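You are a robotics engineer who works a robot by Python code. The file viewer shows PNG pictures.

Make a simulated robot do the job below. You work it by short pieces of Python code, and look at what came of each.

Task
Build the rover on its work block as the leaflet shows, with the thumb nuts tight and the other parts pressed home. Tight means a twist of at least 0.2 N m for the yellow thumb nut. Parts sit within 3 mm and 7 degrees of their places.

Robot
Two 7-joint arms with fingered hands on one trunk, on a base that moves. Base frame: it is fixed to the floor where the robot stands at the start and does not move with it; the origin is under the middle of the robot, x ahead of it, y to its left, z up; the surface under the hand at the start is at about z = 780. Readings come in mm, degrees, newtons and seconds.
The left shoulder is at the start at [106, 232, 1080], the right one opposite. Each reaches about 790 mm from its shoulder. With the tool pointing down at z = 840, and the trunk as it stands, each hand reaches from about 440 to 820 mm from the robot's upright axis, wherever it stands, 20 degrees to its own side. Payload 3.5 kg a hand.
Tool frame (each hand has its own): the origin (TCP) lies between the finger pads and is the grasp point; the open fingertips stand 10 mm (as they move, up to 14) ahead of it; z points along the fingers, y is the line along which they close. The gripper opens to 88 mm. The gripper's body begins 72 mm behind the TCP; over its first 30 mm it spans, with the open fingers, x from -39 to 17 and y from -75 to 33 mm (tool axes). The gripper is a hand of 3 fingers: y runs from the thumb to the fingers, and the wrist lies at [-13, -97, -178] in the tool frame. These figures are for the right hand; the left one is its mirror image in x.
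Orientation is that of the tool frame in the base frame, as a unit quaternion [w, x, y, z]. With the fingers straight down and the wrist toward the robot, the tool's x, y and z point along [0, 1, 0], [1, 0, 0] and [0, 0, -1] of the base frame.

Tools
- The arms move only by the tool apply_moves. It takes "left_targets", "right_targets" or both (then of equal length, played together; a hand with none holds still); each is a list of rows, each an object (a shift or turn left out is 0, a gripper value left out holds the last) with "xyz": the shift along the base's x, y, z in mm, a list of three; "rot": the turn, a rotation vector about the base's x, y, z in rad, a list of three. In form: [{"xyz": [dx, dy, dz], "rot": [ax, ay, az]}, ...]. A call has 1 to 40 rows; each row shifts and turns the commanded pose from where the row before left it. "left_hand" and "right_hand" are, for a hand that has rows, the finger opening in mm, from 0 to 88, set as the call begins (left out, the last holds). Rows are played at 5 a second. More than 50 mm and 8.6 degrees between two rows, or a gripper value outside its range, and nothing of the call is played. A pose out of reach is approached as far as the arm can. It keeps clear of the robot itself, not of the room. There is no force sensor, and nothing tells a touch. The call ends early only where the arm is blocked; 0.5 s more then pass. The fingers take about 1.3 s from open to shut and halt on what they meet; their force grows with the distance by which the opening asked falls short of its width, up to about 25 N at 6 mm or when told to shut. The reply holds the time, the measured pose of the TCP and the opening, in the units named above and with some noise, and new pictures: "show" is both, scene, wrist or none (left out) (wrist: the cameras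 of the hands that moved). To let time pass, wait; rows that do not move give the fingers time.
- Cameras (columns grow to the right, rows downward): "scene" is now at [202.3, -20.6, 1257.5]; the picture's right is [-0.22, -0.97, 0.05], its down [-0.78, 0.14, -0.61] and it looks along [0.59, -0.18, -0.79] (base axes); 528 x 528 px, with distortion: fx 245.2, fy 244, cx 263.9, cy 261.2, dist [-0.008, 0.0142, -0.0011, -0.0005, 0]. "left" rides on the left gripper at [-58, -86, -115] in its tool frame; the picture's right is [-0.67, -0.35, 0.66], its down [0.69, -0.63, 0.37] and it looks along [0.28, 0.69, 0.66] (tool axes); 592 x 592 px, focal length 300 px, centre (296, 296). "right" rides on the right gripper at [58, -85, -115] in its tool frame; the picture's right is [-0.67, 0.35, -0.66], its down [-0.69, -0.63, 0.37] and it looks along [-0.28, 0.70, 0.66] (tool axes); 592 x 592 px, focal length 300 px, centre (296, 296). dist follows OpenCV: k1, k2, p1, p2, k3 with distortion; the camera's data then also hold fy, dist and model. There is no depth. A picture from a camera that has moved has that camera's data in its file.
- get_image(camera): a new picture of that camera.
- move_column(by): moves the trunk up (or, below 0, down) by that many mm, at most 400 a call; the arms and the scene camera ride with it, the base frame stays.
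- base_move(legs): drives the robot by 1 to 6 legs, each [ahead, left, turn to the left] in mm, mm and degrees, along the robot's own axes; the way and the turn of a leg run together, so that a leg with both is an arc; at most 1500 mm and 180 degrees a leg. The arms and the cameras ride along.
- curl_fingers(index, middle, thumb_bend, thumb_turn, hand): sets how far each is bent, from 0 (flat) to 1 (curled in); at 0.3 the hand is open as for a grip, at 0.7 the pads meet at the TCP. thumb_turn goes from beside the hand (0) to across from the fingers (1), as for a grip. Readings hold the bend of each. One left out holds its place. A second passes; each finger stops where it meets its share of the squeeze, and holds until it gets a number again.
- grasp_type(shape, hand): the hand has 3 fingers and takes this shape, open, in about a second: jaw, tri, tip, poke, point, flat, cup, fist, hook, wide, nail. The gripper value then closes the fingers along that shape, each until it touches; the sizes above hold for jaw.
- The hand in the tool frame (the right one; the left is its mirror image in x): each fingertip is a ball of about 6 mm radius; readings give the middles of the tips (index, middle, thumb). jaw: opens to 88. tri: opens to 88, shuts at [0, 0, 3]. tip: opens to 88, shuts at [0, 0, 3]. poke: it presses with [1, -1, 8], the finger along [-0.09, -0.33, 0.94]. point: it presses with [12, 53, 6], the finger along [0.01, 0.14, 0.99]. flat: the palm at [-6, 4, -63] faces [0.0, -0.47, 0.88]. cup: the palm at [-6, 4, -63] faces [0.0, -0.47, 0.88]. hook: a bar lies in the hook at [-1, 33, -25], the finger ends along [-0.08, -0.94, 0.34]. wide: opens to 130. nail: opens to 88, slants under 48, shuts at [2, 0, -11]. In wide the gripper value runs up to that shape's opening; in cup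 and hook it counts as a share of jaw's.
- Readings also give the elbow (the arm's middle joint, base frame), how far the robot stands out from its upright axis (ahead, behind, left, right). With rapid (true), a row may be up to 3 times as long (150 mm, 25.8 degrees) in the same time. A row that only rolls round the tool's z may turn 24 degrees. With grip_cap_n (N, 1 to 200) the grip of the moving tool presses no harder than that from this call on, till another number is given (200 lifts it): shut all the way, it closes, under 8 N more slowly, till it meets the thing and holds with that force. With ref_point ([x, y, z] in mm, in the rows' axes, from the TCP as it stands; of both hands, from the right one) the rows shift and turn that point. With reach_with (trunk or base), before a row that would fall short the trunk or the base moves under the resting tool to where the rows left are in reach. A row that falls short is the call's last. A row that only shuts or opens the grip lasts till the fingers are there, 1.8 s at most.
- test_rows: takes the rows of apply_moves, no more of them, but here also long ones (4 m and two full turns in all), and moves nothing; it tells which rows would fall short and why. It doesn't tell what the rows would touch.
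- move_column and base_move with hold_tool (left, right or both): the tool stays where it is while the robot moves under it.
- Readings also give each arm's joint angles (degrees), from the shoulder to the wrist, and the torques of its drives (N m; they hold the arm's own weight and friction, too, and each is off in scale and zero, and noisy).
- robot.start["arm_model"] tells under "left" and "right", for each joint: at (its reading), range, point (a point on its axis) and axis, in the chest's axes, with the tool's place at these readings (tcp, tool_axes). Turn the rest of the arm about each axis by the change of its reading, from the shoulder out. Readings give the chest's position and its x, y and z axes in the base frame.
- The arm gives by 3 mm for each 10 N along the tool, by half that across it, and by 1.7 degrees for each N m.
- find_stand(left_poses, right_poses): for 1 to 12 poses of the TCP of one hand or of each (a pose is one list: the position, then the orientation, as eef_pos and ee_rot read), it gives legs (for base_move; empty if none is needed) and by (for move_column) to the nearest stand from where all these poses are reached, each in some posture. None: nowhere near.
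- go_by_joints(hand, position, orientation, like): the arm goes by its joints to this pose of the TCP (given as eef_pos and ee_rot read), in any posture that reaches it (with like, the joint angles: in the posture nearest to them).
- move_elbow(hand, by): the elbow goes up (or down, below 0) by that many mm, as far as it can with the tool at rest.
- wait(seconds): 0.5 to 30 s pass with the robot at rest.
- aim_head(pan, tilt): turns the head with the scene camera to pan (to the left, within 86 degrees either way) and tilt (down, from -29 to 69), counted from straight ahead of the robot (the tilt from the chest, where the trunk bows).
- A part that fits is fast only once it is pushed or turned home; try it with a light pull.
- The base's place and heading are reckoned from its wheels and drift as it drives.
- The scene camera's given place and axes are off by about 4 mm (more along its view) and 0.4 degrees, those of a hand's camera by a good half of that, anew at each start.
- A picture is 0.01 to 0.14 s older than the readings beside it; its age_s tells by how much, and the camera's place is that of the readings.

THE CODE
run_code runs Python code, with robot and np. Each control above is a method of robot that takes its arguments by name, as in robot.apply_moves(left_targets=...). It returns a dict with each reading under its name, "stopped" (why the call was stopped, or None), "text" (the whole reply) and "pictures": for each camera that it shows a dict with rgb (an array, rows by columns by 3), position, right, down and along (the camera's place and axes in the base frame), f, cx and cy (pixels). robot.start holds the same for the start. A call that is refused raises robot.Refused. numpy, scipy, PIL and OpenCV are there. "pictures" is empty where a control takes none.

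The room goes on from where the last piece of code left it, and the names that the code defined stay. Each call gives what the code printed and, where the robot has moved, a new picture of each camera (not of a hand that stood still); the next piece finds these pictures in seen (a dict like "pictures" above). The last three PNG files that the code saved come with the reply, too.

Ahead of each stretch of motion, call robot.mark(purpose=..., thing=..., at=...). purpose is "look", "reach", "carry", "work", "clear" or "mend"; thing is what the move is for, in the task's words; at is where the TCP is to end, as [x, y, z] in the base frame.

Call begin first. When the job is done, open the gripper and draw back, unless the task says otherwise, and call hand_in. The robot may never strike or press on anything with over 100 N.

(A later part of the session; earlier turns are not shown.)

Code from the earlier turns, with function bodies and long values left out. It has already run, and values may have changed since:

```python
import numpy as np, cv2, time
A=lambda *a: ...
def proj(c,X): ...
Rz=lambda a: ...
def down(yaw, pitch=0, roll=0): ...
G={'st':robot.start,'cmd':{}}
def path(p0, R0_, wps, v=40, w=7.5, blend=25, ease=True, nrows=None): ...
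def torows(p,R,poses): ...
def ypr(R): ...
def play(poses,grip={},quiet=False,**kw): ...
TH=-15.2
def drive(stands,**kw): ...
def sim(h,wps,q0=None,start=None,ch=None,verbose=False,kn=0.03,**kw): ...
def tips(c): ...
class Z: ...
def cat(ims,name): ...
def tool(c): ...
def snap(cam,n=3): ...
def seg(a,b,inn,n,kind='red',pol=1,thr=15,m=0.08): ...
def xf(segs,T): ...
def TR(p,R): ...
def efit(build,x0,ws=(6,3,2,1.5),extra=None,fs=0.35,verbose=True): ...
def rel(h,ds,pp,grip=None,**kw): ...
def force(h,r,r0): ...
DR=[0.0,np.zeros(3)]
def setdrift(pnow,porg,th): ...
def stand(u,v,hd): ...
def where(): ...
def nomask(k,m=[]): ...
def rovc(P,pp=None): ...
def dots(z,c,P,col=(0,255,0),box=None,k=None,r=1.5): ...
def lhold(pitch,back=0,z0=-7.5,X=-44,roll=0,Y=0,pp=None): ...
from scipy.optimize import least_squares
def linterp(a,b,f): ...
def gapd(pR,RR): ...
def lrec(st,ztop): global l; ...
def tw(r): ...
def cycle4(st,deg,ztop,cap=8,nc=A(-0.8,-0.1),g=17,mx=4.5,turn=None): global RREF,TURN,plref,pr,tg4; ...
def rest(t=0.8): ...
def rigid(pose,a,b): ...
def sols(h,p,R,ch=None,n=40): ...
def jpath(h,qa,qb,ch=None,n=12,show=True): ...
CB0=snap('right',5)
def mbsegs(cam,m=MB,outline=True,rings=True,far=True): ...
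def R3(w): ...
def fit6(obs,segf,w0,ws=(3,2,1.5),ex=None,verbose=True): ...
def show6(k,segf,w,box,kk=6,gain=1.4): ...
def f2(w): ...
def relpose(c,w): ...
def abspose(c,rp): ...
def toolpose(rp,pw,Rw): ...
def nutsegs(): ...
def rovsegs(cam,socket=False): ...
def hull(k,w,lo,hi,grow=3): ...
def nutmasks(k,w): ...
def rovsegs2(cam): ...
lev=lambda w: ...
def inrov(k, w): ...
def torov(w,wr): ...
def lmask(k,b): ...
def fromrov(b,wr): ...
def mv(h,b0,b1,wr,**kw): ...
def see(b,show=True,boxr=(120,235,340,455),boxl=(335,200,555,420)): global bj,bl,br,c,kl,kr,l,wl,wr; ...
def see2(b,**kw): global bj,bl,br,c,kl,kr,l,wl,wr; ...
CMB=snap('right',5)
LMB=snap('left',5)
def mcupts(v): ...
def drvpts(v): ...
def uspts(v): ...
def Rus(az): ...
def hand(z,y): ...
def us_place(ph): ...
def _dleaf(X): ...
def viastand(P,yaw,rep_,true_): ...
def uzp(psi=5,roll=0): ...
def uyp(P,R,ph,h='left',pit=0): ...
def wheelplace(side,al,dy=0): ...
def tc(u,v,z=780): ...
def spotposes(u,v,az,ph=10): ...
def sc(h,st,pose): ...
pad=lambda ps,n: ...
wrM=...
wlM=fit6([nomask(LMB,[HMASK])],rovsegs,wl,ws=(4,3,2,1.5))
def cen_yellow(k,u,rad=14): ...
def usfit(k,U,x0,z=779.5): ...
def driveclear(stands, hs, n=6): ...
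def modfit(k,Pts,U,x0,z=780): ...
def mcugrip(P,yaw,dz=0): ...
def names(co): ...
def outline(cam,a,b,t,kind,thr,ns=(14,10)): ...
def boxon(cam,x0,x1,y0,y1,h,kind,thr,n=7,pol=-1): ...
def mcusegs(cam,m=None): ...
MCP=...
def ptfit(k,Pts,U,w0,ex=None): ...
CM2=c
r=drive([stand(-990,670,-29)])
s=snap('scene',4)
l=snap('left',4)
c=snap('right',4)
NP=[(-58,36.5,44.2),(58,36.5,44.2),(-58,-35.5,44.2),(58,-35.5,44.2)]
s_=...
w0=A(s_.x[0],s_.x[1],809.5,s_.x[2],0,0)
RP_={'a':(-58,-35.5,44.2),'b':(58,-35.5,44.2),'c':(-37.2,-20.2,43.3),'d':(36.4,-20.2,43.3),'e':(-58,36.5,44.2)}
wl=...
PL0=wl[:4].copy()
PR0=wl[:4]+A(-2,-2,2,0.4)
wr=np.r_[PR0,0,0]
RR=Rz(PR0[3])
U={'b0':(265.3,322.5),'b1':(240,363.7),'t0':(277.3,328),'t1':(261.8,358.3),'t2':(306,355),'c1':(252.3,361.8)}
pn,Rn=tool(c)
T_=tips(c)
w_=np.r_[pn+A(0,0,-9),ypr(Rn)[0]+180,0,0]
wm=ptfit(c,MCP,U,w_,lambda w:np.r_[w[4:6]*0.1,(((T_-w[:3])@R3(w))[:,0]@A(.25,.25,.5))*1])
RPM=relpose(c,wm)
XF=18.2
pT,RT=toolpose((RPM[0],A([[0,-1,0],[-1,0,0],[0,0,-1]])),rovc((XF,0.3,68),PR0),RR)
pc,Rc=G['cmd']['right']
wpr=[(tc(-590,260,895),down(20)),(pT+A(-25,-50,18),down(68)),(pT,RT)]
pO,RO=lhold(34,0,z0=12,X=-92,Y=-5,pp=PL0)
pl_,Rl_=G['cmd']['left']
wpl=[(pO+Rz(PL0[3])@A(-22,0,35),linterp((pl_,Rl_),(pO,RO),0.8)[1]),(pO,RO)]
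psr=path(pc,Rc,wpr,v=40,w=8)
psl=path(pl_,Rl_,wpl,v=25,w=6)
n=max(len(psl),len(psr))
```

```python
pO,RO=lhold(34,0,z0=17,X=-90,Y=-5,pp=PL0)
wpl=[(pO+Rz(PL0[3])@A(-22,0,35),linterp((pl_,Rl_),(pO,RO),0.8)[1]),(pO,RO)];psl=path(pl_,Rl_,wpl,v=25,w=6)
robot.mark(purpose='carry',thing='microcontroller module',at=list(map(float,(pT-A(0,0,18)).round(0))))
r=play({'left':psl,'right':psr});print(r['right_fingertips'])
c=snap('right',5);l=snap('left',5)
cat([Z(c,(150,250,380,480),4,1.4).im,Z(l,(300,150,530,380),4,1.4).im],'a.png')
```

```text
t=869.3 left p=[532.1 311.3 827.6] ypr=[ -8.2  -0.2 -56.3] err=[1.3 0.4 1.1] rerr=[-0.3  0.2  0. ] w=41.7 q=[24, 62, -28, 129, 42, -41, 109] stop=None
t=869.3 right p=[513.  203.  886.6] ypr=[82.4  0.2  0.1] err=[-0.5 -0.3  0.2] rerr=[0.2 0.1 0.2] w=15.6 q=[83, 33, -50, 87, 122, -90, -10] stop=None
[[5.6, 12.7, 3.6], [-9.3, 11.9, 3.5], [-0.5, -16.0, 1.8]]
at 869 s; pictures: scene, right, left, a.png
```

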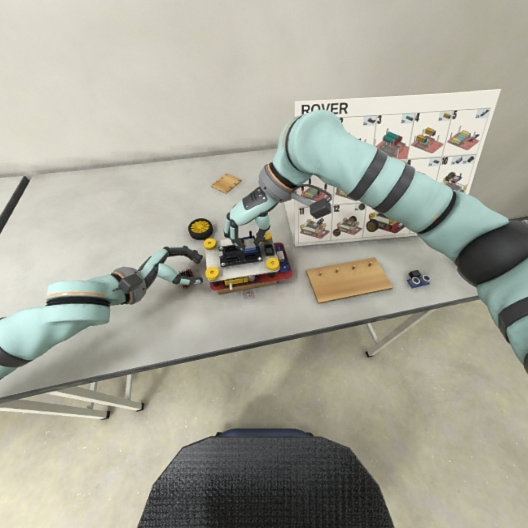

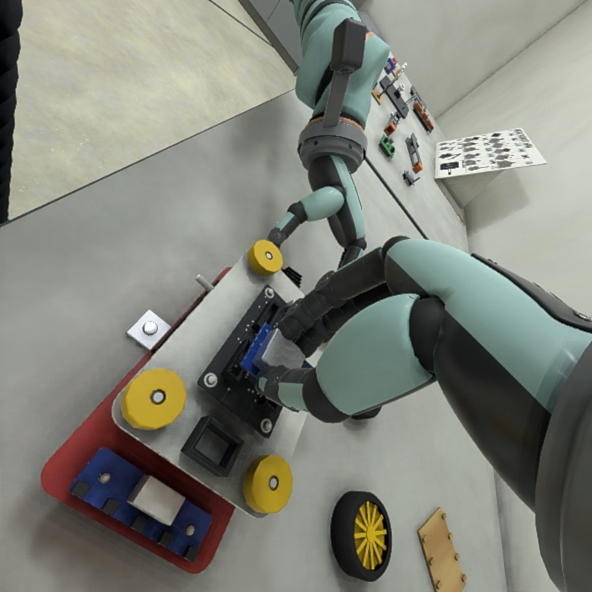

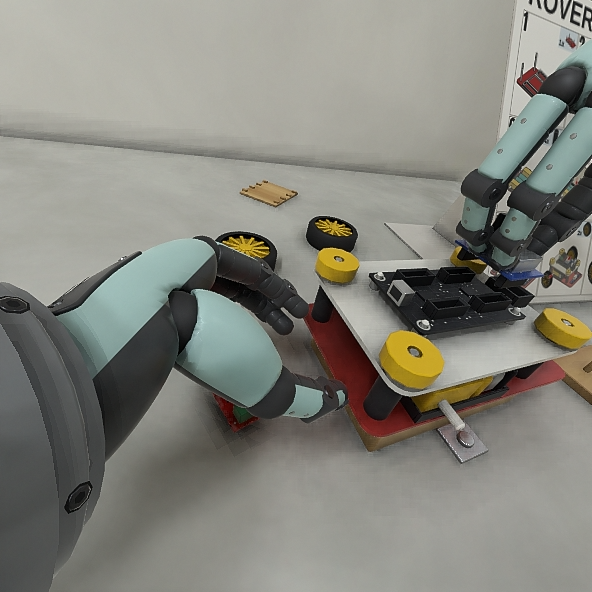

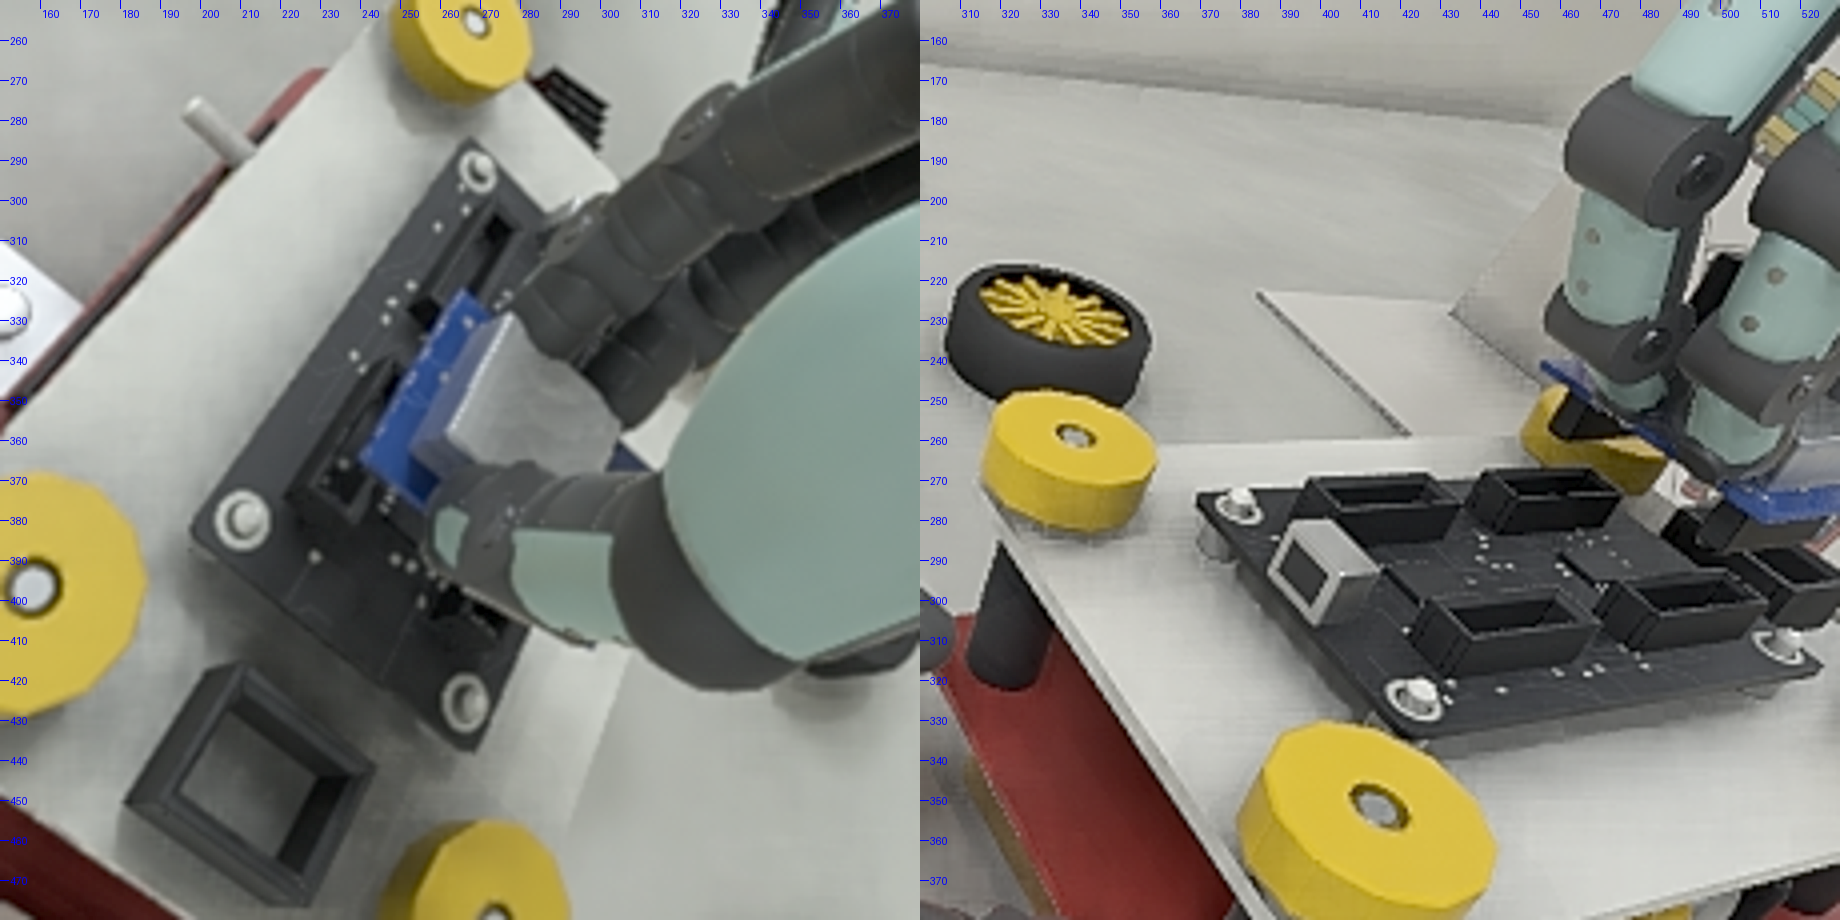

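```python
def mbw(w): return np.r_[w[:3]+R3(w)@A(-0.6,0.3,41.3),w[3:]]
MRH=[[(236,362),(263,318),(280,315),(325,262),(400,235),(400,440),(300,425),(270,405),(254,392)]]
wbr=fit6([nomask(c,MRH)],mbsegs,mbw(wr),ws=(7,5,3,2,1.5),ex=lambda w:w[4:6]*2)
def lm2(k,w): return [hull(k,w,(-42,-7,0),(-34,7,10),1.5)]+[hull(k,w,(x-12,y-4.3,0),(x+12,y+4.3,6),1.5) for x in(-16.6,18.9) for y in(-13.7,13.7)]+[hull(k,w,(43,-14,-6),(68,14,3),1.5)]
wbl=fit6([nomask(l,lm2(l,mbw(wl)))],mbsegs,mbw(wl),ws=(6,4,3,2,1.5),ex=lambda w:w[4:6]*2)
wbl=fit6([nomask(l,lm2(l,wbl))],mbsegs,wbl,ws=(2,1.5),ex=lambda w:w[4:6]*2)
wb0=fit6([nomask(CB0,[[(245,370),(330,350),(330,440),(245,415)]])],mbsegs,(350.3,-298,794,-107.93,0,0),ex=lambda w:w[4:6]*3)
wbM=fit6([nomask(CMB,[])],mbsegs,mbw(wrM),ex=lambda w:w[4:6]*3)
def hdrsegs(cam,H):
    o=[]
    for x in (H['xr'],H['xf']):
        for y in (-H['y'],H['y']):
            a,b_,h=H['a'],H['b'],H['h']
            for p0,p1,inn,far,n in (((x+a,y-b_),(x+a,y+b_),(-1,0,0),cam[0]<x+a,3),((x-a,y-b_),(x-a,y+b_),(1,0,0),cam[0]>x-a,3),((x-a,y+b_),(x+a,y+b_),(0,-1,0),cam[1]<y+b_,7),((x-a,y-b_),(x+a,y-b_),(0,1,0),cam[1]>y-b_,7)):
                o.append(seg((*p0,h),(*p1,h),inn,n,'gray',-1,4,m=0.2 if n==3 else 0.1))
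    return o
ks=[inrov(nomask(CB0,[[(245,370),(330,350),(330,440),(245,415)]]),wb0),inrov(nomask(CMB,[]),wbM),inrov(nomask(l,[]),wbl),inrov(nomask(LMB,[]),fit6([nomask(LMB,lm2(LMB,mbw(wlM)))],mbsegs,mbw(wlM),ex=lambda w:w[4:6]*2))]
mk=lambda v:dict(xr=v[0],xf=v[1],y=v[2],a=v[3],b=v[4],h=v[5])
v=efit(lambda v:[(k,hdrsegs(k['position'],mk(v))) for k in ks],[-16.6,18.9,13.7,10.1,2.7,6],ws=(2,1.5,1.2));HD=mk(v)
ims=[]
for k,box,kk in ((ks[0],(150,310,250,430),6),(ks[2],(385,255,525,335),8)):
    z=Z(k,box,kk,2.0)
    for s_ in hdrsegs(k['position'],HD): dots(z,k,s_[0],(255,0,0),box=box[:2],k=kk)
    ims.append(z.im)
cat(ims,'a.png')
```

```text
fit [523.15 221.26 851.37 -97.95  -0.11   0.13] n 67 / 112 med 0.11 sd [0.08 0.11 0.18 0.08 0.11 0.13]
fit [525.04 222.9  850.   -98.41   0.17   0.08] n 54 / 112 med 0.16 sd [0.14 0.31 0.19 0.13 0.1  0.11]
fit [525.1  222.82 849.91 -98.4    0.2    0.09] n 54 / 112 med 0.17 sd [0.14 0.31 0.19 0.13 0.1  0.1 ]
fit [ 350.24 -297.34  794.88 -107.95    0.01    0.04] n 89 / 112 med 0.11 sd [0.07 0.07 0.19 0.07 0.09 0.09]
fit [497.53 202.44 852.5  -99.52  -0.03   0.01] n 112 / 112 med 0.13 sd [0.06 0.05 0.14 0.06 0.09 0.09]
fit [500.2  203.27 849.61 -99.97   0.27   0.09] n 47 / 112 med 0.22 sd [0.13 0.25 0.14 0.12 0.09 0.1 ]
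fit [-16.92  18.58  13.8   10.01   2.35   6.6 ] n 298 / 320 med 0.13 sd [0.04 0.05 0.02 0.03 0.02 0.02]
at 869 s; pictures: a.png
```

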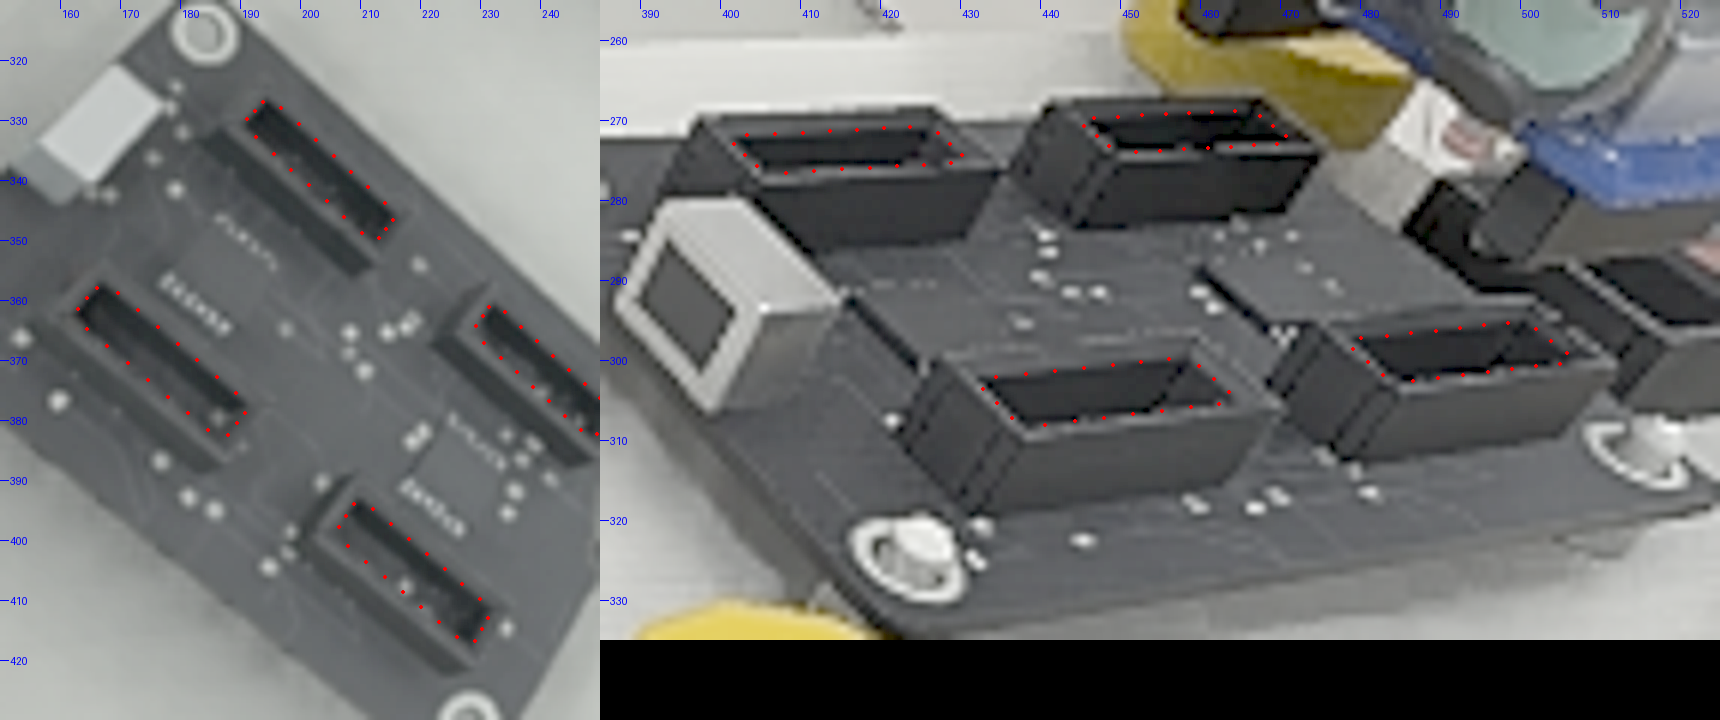

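```python
def mbfull(cam): return mbsegs(cam)+hdrsegs(cam,HD)
def regl(l,w,mask=()):
    m=lm2(l,w);k1=nomask(l,m+list(mask));k2=nomask(l,list(mask));cm=R3(w).T@(l['position']-w[:3]);S1=mbsegs(cm);S2=hdrsegs(cm,HD);S3=[seg(*[np.array(x)+A(0.6,-0.3,-41.3) for x in ((s_[0][0]),(s_[0][-1]))],(s_[1][0]-s_[0][0])/0.3,len(s_[0]),s_[3],s_[4],s_[5],m=0) for s_ in rovsegs2(cm+A(0,0,41))[:2]]
    return efit(lambda w:[(k1,xf(S1,TR(w[:3],R3(w)))),(k2,xf(S2,TR(w[:3],R3(w))))],w,ws=(3,2,1.5,1.2),extra=lambda w:w[4:6]*2)
wbl=regl(l,wbl)
cat([Z(l,(445,205,555,305),10,1.6).im,Z(c,(228,310,322,410),10,1.6).im],'a.png')
```

```text
fit [524.93 222.92 850.11 -98.37   0.21   0.03] n 127 / 192 med 0.15 sd [0.12 0.25 0.14 0.11 0.09 0.09]
at 869 s; pictures: none, as the robot has not moved
```

View a.png

```text
The path a.png is not an absolute path, it should start with `/`. Maybe you meant /a.png?
```

```python
Z(l,(445,205,555,305),10,1.6).save('a.png');Z(c,(228,310,322,410),10,1.6).save('b.png')
```

```text
at 869 s; pictures: a.png, b.png
```

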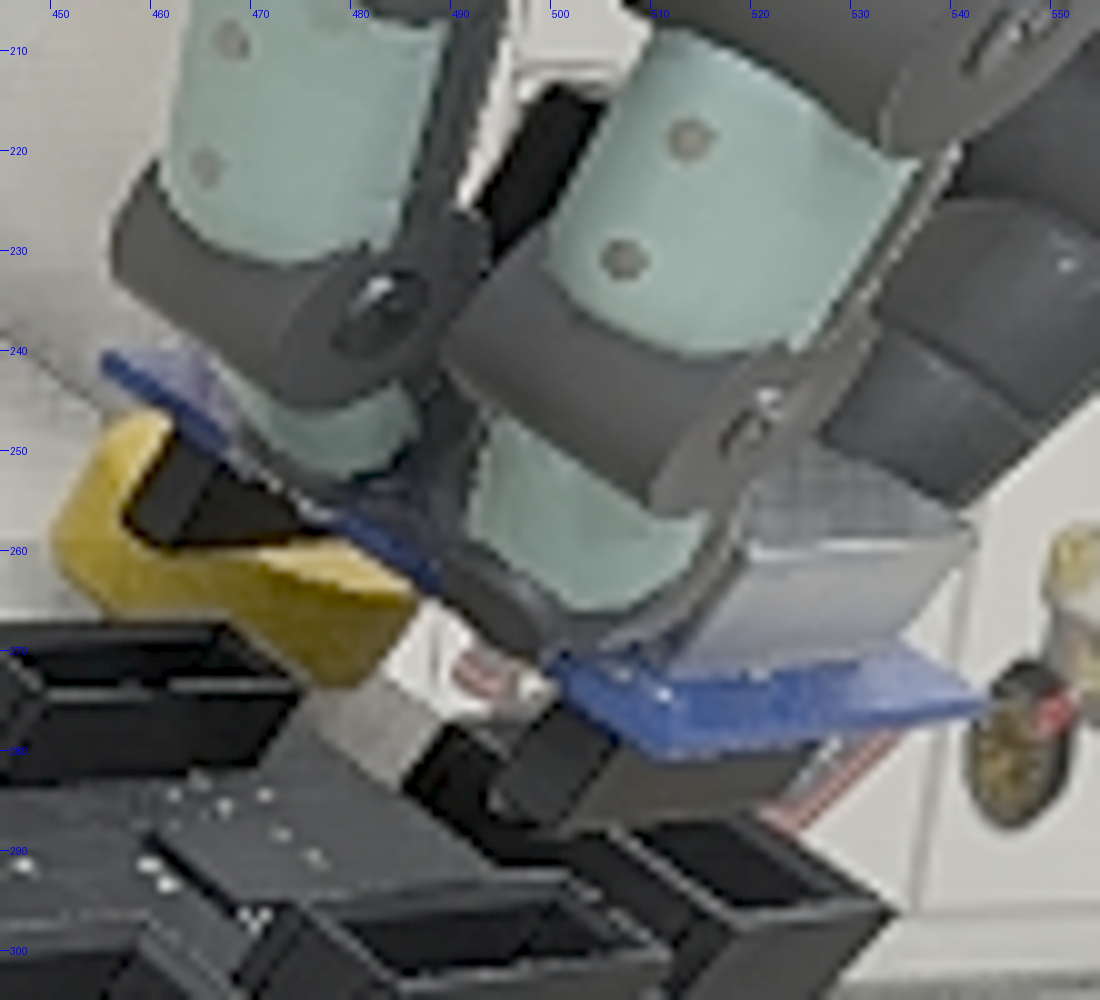

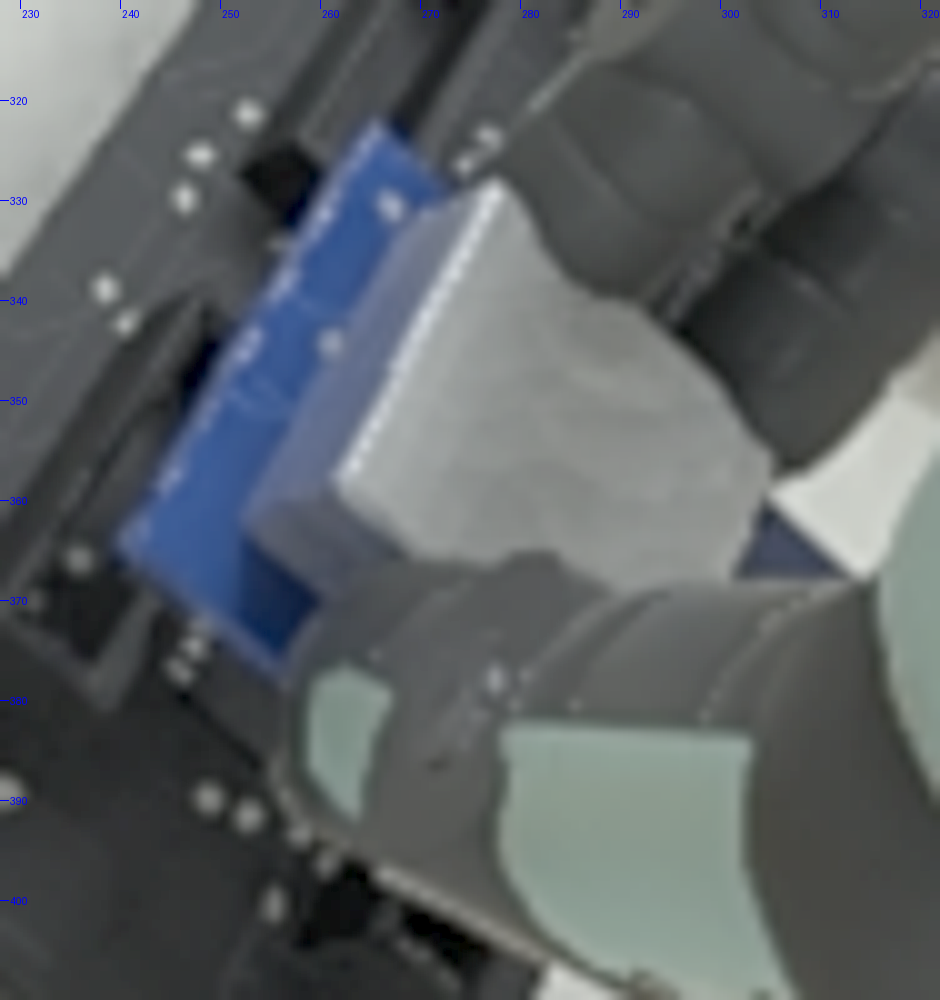

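```python
def modP(pl_,pw,pz,xo=0):
    P=dict(MCP);P.update(b0u=(-13.9,-20,-1.6),n_rn=(xo-pl_,-13.8-pw,-pz),n_rf=(xo-pl_,-13.8+pw,-pz),n_fn=(xo+pl_,-13.8-pw,-pz),f_rn=(xo-pl_,13.8-pw,-pz),f_rf=(xo-pl_,13.8+pw,-pz));return P
def multifit(obs,Pf,x0,ex=None):
    def f(x):
        P=Pf(x);return np.r_[np.concatenate([proj(k,x[:3]+R3(x)@A(P[n]))-A(u) for k,U in obs for n,u in U.items()]),ex(x) if ex else []]
    s_=least_squares(f,A(x0),loss='soft_l1',f_scale=0.7);print('multifit',s_.x.round(2),'rms',np.sqrt(np.mean(s_.fun**2)).round(2),'max',np.abs(s_.fun).max().round(1));G['res']=s_.fun;return s_.x
kl=inrov(l,wbl);kr=inrov(c,wbr)
UL={'b2':(455.5,240.3),'b0':(512.5,278),'b0u':(511,281),'b1':(544,275),'t0':(520,259.5),'t1':(542.5,258.5),'c1':(535,268.5),'n_rn':(501.3,288.3),'n_rf':(494.3,284.5),'n_fn':(521.5,285),'f_rn':(461.7,259.7),'f_rf':(457,256.5)}
UR={'b0':(266,321.8),'b1':(240,364),'t0':(277.7,327.8),'t1':(261.7,358.5),'t2':(305.5,356),'c1':(252,362)}
x=multifit([(kl,UL),(kr,UR)],lambda x:modP(*x[6:10]),(18.6,0,26,0,0,0,9.5,2,8,0));print(G['res'].round(1))
x=multifit([(kl,UL),(kr,UR)],lambda x:modP(*x[6:9]),x[:9]);bm=x[:6].copy();PIN=x[6:9].copy()
print('tips',(((tips(c)-wbr[:3])@R3(wbr)-bm[:3])@R3(bm)).round(1))
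```

```text
multifit [19.75 -0.9  26.93  0.8  -0.84 -1.3   9.01  2.04  9.29 -0.46] rms 0.86 max 2.9
[-1.1 -0.2  0.2  0.5 -0.2  0.1  1.3  0.   0.6  1.   1.7  0.3 -0.7  2.9 -0.6 -0.6  0.1 -1.2  0.   0.2  0.3  0.7  0.   0.4  0.3  0.4  1.8 -0.1  0.6
 -0.   0.1  0.1  1.5 -0.2 -0.4  0.5]
multifit [19.67 -0.86 26.94  0.92 -0.66 -1.18  9.19  1.99  9.45] rms 0.86 max 2.9
tips [[-12.9 -12.1   4.7]
 [-12.    2.8   5. ]
 [ 15.8  -6.3   6.1]]
at 869 s; pictures: none, as the robot has not moved
```

```python
b1=A(18.6,0,18.3,0,0,0)
r=mv('right',bm,b1,wbr,v=8,nrows=3)
def seem(b,boxl=(440,225,540,325),boxr=(215,305,315,405)):
    global c,l,wbr,wbl,kl,kr
    c=snap('right',5);l=snap('left',5)
    wbr=fit6([nomask(c,MRH)],mbsegs,wbr,ws=(6,4,3,2,1.5),ex=lambda w:w[4:6]*2)
    k_=inrov(l,wbl);wbl=regl(l,wbl,[hull(k_,A(b),(-14,-20,-9.4),(14,20,8),2),hull(k_,A(b),(-25,-20,0),(30,12,30),2)])
    kl=inrov(l,wbl);kr=inrov(c,wbr);P=modP(*PIN)
    z1=Z(l,boxl,10,1.8);z2=Z(c,boxr,10,1.8)
    dots(z1,kl,A([b[:3]+R3(b)@A(P[n]) for n in UL]),(255,0,0),box=boxl[:2],k=10,r=2);dots(z2,kr,A([b[:3]+R3(b)@A(P[n]) for n in UR]),(255,0,0),box=boxr[:2],k=10,r=2)
    z1.save('a.png');z2.save('b.png')
seem(b1)
```

```text
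t=870.1 right p=[513.6 204.2 878.8] ypr=[81.6  0.7 -1.2] err=[-0.7  0.   1.2] rerr=[ 0.  -0.   0.2] w=15.6 q=[82, 34, -50, 89, 119, -88, -11] stop=None
fit [523.18 222.77 852.02 -97.98  -0.11   0.16] n 66 / 112 med 0.14 sd [0.09 0.11 0.18 0.08 0.11 0.13]
fit [525.14 222.86 849.95 -98.29   0.29   0.05] n 95 / 192 med 0.17 sd [0.12 0.26 0.14 0.12 0.09 0.09]
at 870 s; pictures: scene, right, a.png, b.png
```

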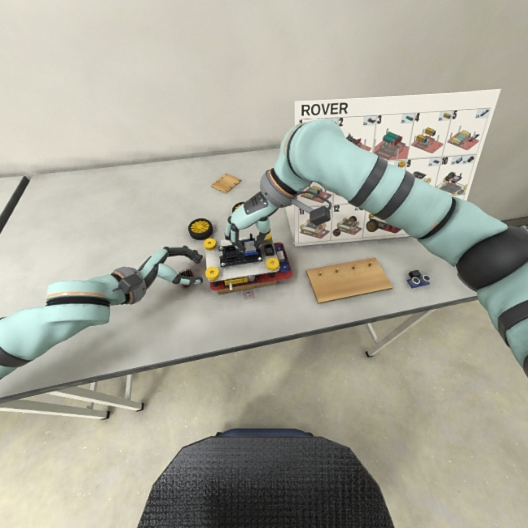

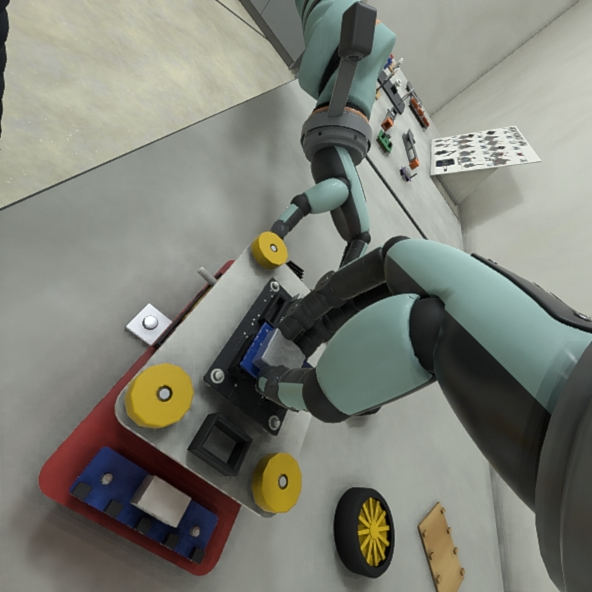

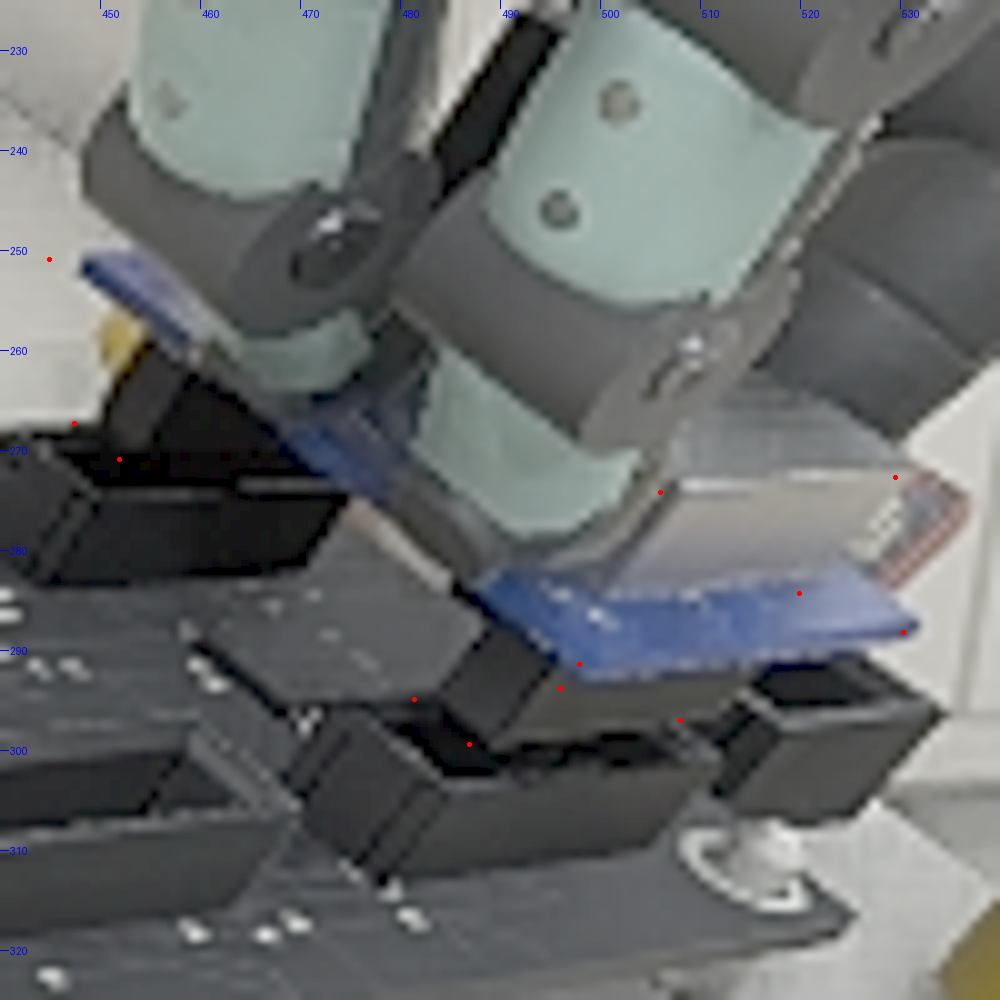

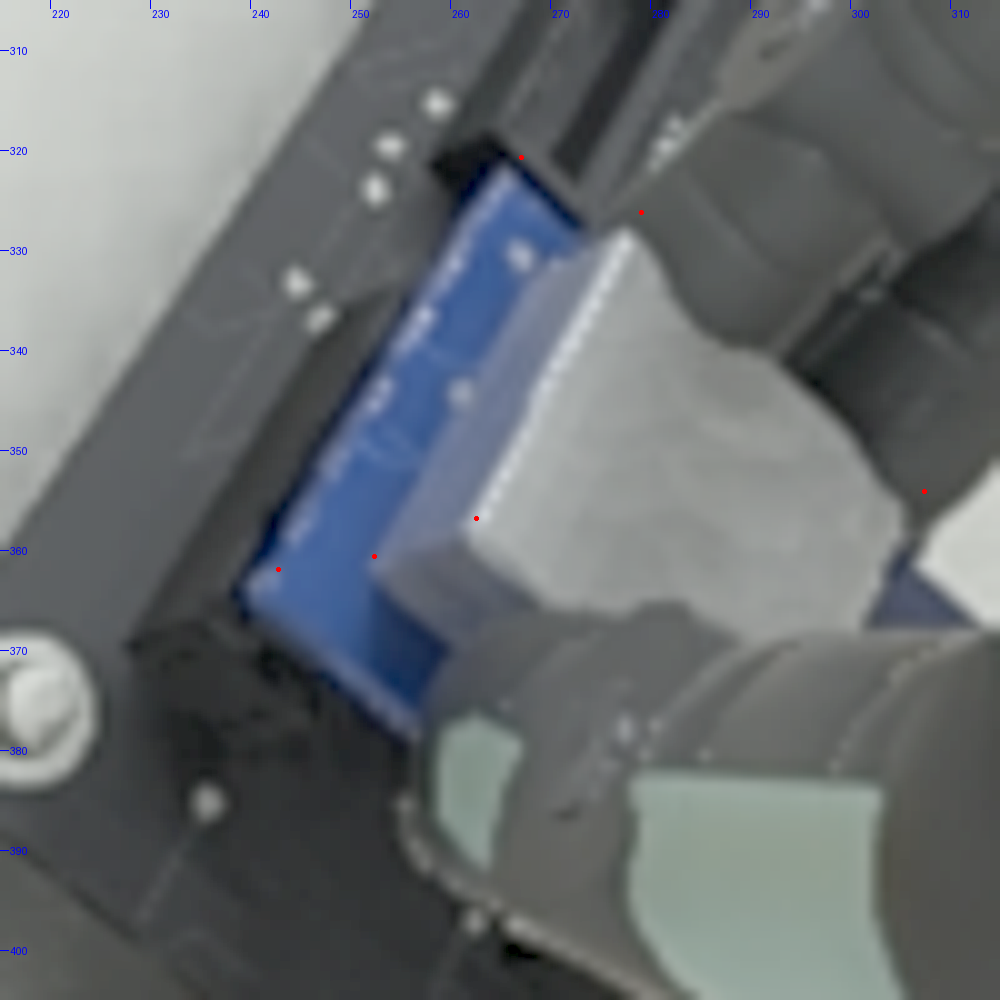

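```python
def modQ(v):
    a,b_,cx,y0,y1,h,pl_,pw,pz=v
    return {'b0':(-a,-b_,0),'b1':(a,-b_,0),'b2':(-a,b_,0),'b0u':(-a,-b_,-1.6),'c1':(cx,y0,0),'t0':(-cx,y0,h),'t1':(cx,y0,h),'t2':(-cx,y1,h),'n_rn':(-pl_,-13.8-pw,-pz),'n_rf':(-pl_,-13.8+pw,-pz),'n_fn':(pl_,-13.8-pw,-pz),'f_rn':(-pl_,13.8-pw,-pz),'f_rf':(-pl_,13.8+pw,-pz)}
UL2={'b2':(448,250.8),'b0':(499.8,290.3),'b0u':(498.2,293.2),'b1':(532,287),'t0':(507.7,273.3),'t1':(531,271.5),'n_rn':(489.3,299.7),'n_rf':(482.7,295),'f_rn':(454,270.3),'f_rf':(449.8,266.5)}
UR2=dict(UR,b1=(239.7,364))
x=multifit([(kl,UL2),(kr,UR2)],lambda x:modQ(x[6:15]),np.r_[b1,13.9,20,10,-16,6,8,9.2,2,9.4],lambda x:(x[6:15]-A(13.9,20,10,-16,6,8,9.2,2,9.4))*1.0);print(G['res'].round(1))
bm=x[:6].copy();MQ=x[6:15].copy()
for n in ('n_rn','n_rf','n_fn','f_rn','f_rf'): print(n,(bm[:3]+R3(bm)@A(modQ(MQ)[n])).round(1))
```

```text
multifit [ 20.02  -0.41  18.73  -0.33   0.02   0.47  13.98  19.72   9.73 -15.63   5.82   7.87   9.43   2.12   9.54] rms 0.47 max 1.8
[-0.1 -0.2  0.1  0.6 -0.2  0.1  0.5  0.9  0.5  0.5  0.   1.  -0.2 -0.2  0.5 -0.4  0.2  0.4 -0.3  0.3  0.5  0.3  1.8 -0.1  0.5  0.7  0.1 -0.1  0.6
 -0.3 -0.1  0.3  0.1 -0.3 -0.3  0.4 -0.2 -0.1  0.2  0.1  0.1]
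n_rn [ 10.5 -16.2   9.1]
n_rf [ 10.5 -12.    9.1]
n_fn [ 29.4 -16.3   9.1]
f_rn [10.7 11.4  9.3]
f_rf [10.7 15.6  9.3]
at 870 s; pictures: none, as the robot has not moved
```

```python
RB0=G['st']
r=rel('right',[(-1.5,0.45,-0.5),(-1.5,0.45,-2)],wbr)
MCP=dict(MCP);modP=lambda *a:dict(modQ(MQ),c0=(0,0,0));UL=UL2
seem(bm+A(-1.5,0.45,-2,0,0,0))
```

```text
t=870.7 right p=[513.1 204.7 875.9] ypr=[81.8  0.6 -1.2] err=[-1.9 -0.9  0.3] rerr=[-0.1  0.   0.4] w=15.6 q=[82, 33, -50, 88, 119, -88, -11] stop=None
fit [521.42 220.96 851.17 -97.81  -0.14   0.13] n 67 / 112 med 0.14 sd [0.09 0.11 0.17 0.08 0.1  0.12]
fit [525.14 222.79 849.99 -98.28   0.31   0.06] n 94 / 192 med 0.17 sd [0.12 0.26 0.15 0.12 0.09 0.09]
at 871 s; pictures: scene, a.png, b.png
```

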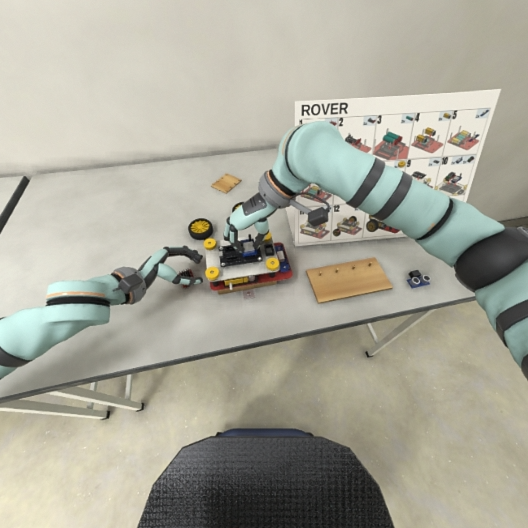

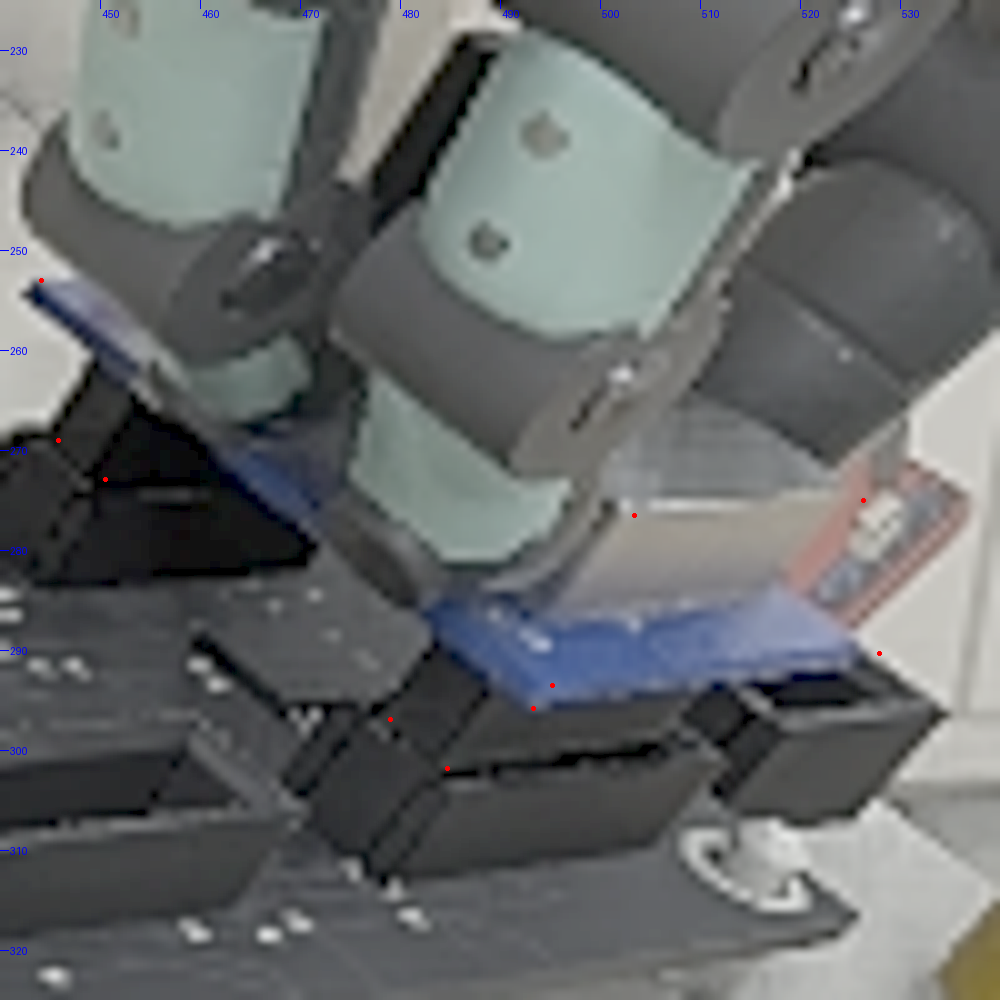

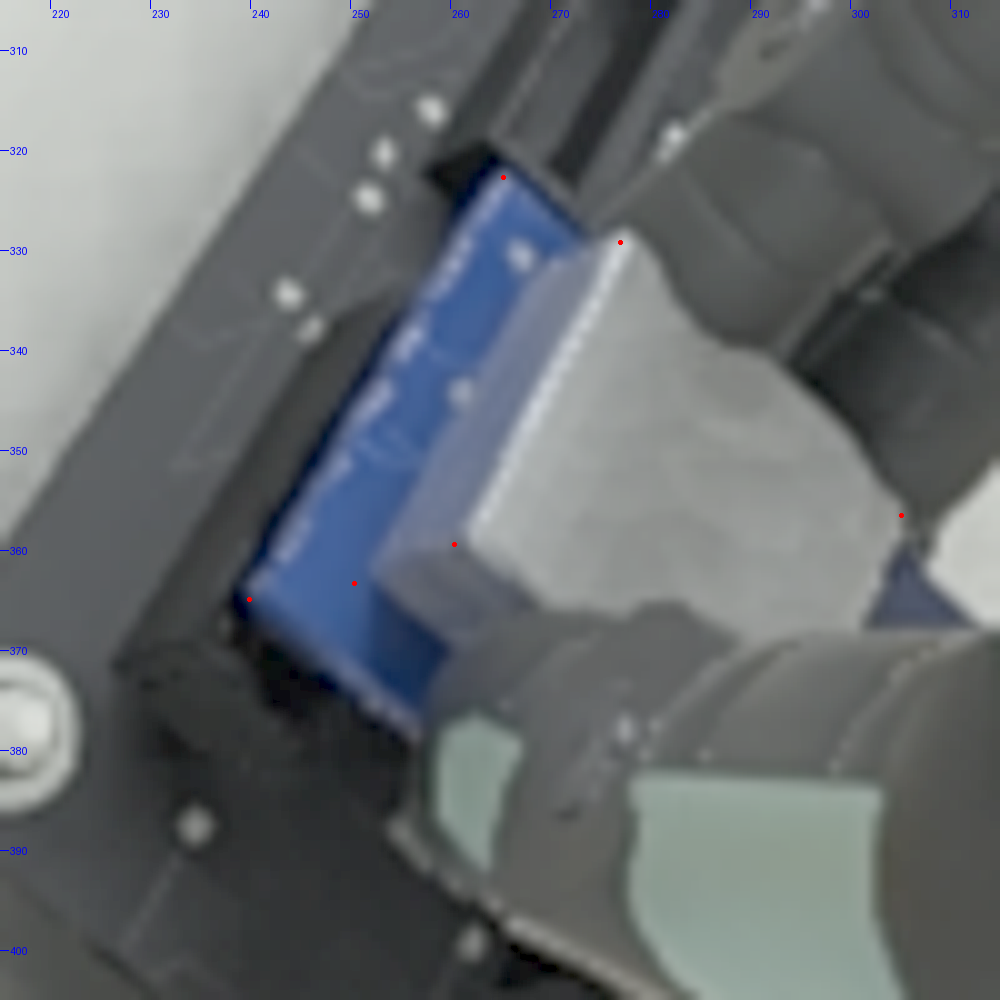

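```python
UL3={'b2':(442.7,253.3),'b0':(493.5,293),'b0u':(492.2,296),'b1':(526,290),'t0':(501.5,275.7),'t1':(524,274),'n_rn':(483.3,301.5),'n_rf':(477,296.8),'f_rn':(448.7,272),'f_rf':(444.5,268)}
bm=multifit([(kl,UL3),(kr,UR2)],lambda x:modQ(MQ),bm)
for n in ('n_rn','n_rf','n_fn','f_rn','f_rf'): print(n,(bm[:3]+R3(bm)@A(modQ(MQ)[n])).round(1))
print(force('right',G['st'],RB0))
```

```text
multifit [17.53  0.39 16.7  -0.1   0.21  0.64] rms 0.51 max 1.7
n_rn [  8.  -15.4   7. ]
n_rf [  8.  -11.2   7.1]
n_fn [ 26.9 -15.4   7. ]
f_rn [ 8.1 12.2  7.3]
f_rf [ 8.1 16.4  7.4]
[-0.5  0.  -0.2]
at 871 s; pictures: none, as the robot has not moved
```

```python
robot.mark(purpose='work',thing='microcontroller module',at=list(map(float,(G['cmd']['right'][0]-A(0,0,7)).round(0))))
r=rel('right',[(0.9,-0.35,0),(0.9,-0.35,-1),(0.9,-0.35,-3)],wbr)
print(force('right',r,RB0))
seem(A(18.6,0,13.7,0,0.2,0.6))
```

```text
t=871.7 right p=[514.7 204.7 873.8] ypr=[81.6  0.7 -1.3] err=[ 0.2 -0.1  1.2] rerr=[-0.  -0.1  0.3] w=15.6 q=[81, 33, -50, 88, 119, -88, -11] stop=None
[-0.4  0.  -0.4]
fit [523.26 222.17 852.18 -97.95  -0.12   0.15] n 66 / 112 med 0.12 sd [0.09 0.12 0.17 0.08 0.1  0.12]
fit [525.18 222.8  849.96 -98.28   0.3    0.07] n 94 / 192 med 0.17 sd [0.12 0.25 0.14 0.12 0.09 0.09]
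at 872 s; pictures: scene, right, a.png, b.png
```

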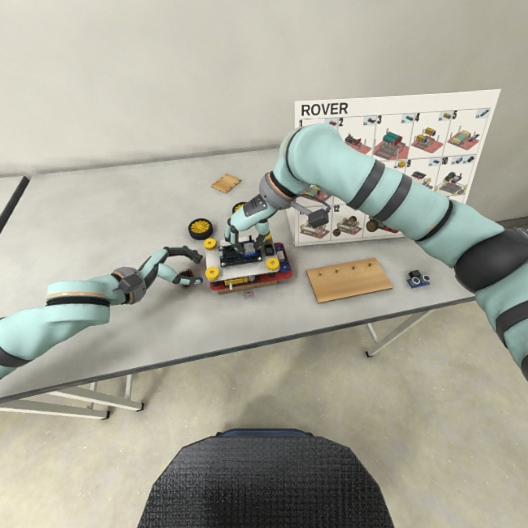

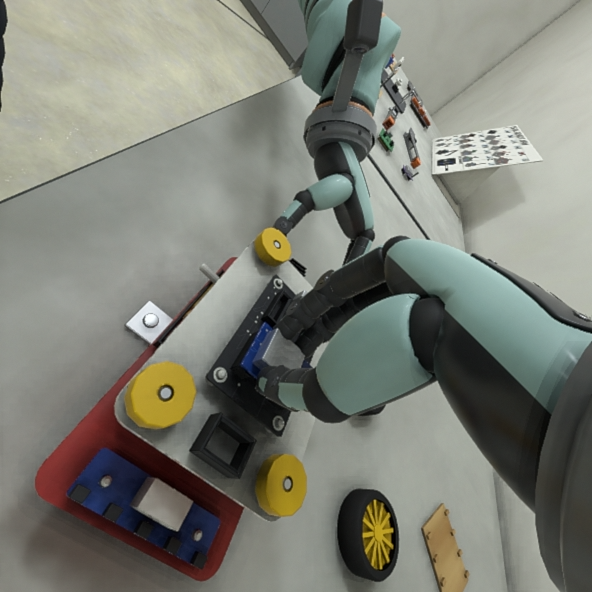

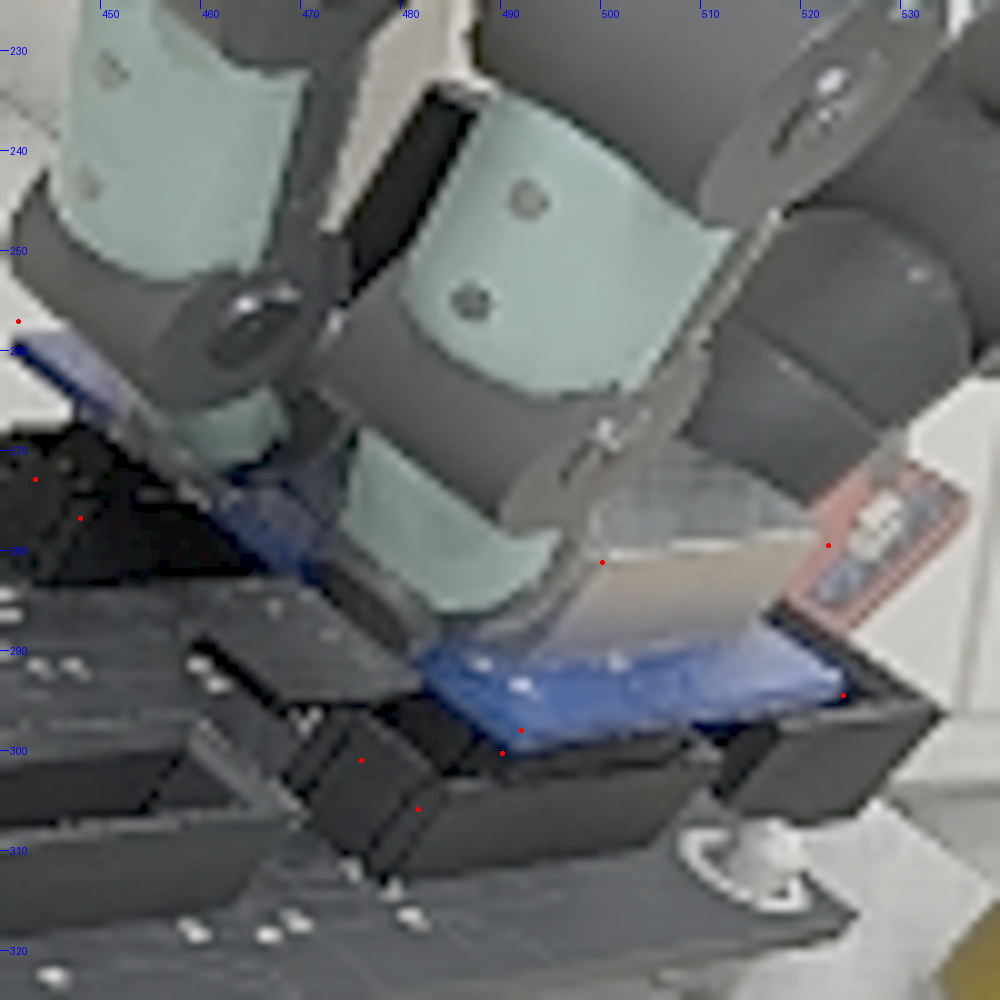

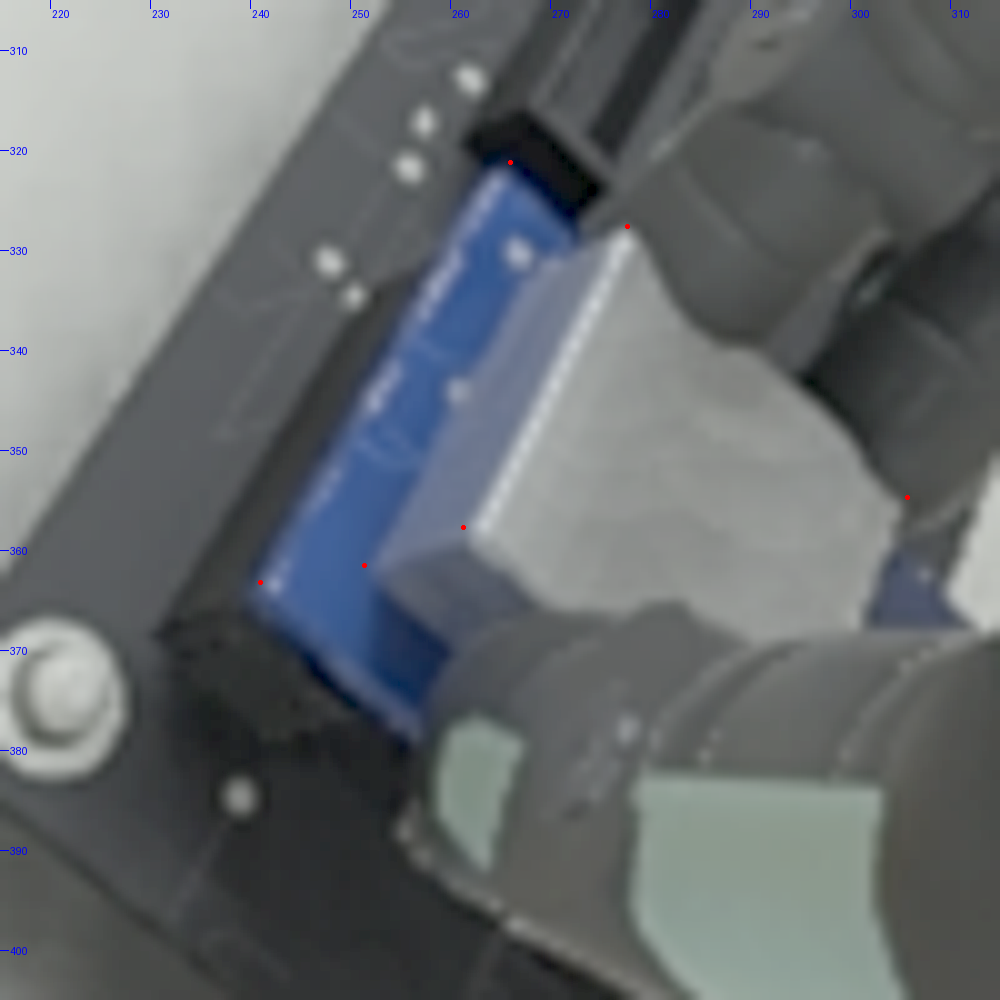

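```python
RB0=G['st']
r=rel('right',[(0,0,-2.5),(0,0,-5),(0,0,-7),(0,0,-8.5)],wbr)
print(force('right',r,RB0),r['right_fingertips'])
seem(A(18.6,0,9.4,0,0,0),boxl=(430,235,530,335))
```

```text
t=872.7 right p=[513.9 205.4 869.6] ypr=[81.6  0.9 -1.4] err=[-0.6  0.6  5.5] rerr=[ 0.2 -0.2  0.3] w=16.2 q=[81, 33, -50, 88, 118, -87, -12] stop=None
[ -2.8  -0.3 -10.3] [[6.1, 11.4, 3.1], [-10.4, 13.4, 3.6], [-0.5, -16.0, 1.8]]
fit [522.63 221.9  851.6  -97.9   -0.12   0.17] n 67 / 112 med 0.17 sd [0.09 0.11 0.16 0.08 0.1  0.12]
fit [525.52 222.15 850.67 -98.4    0.27   0.03] n 83 / 192 med 0.15 sd [0.14 0.27 0.17 0.13 0.1  0.1 ]
at 873 s; pictures: scene, right, a.png, b.png
```

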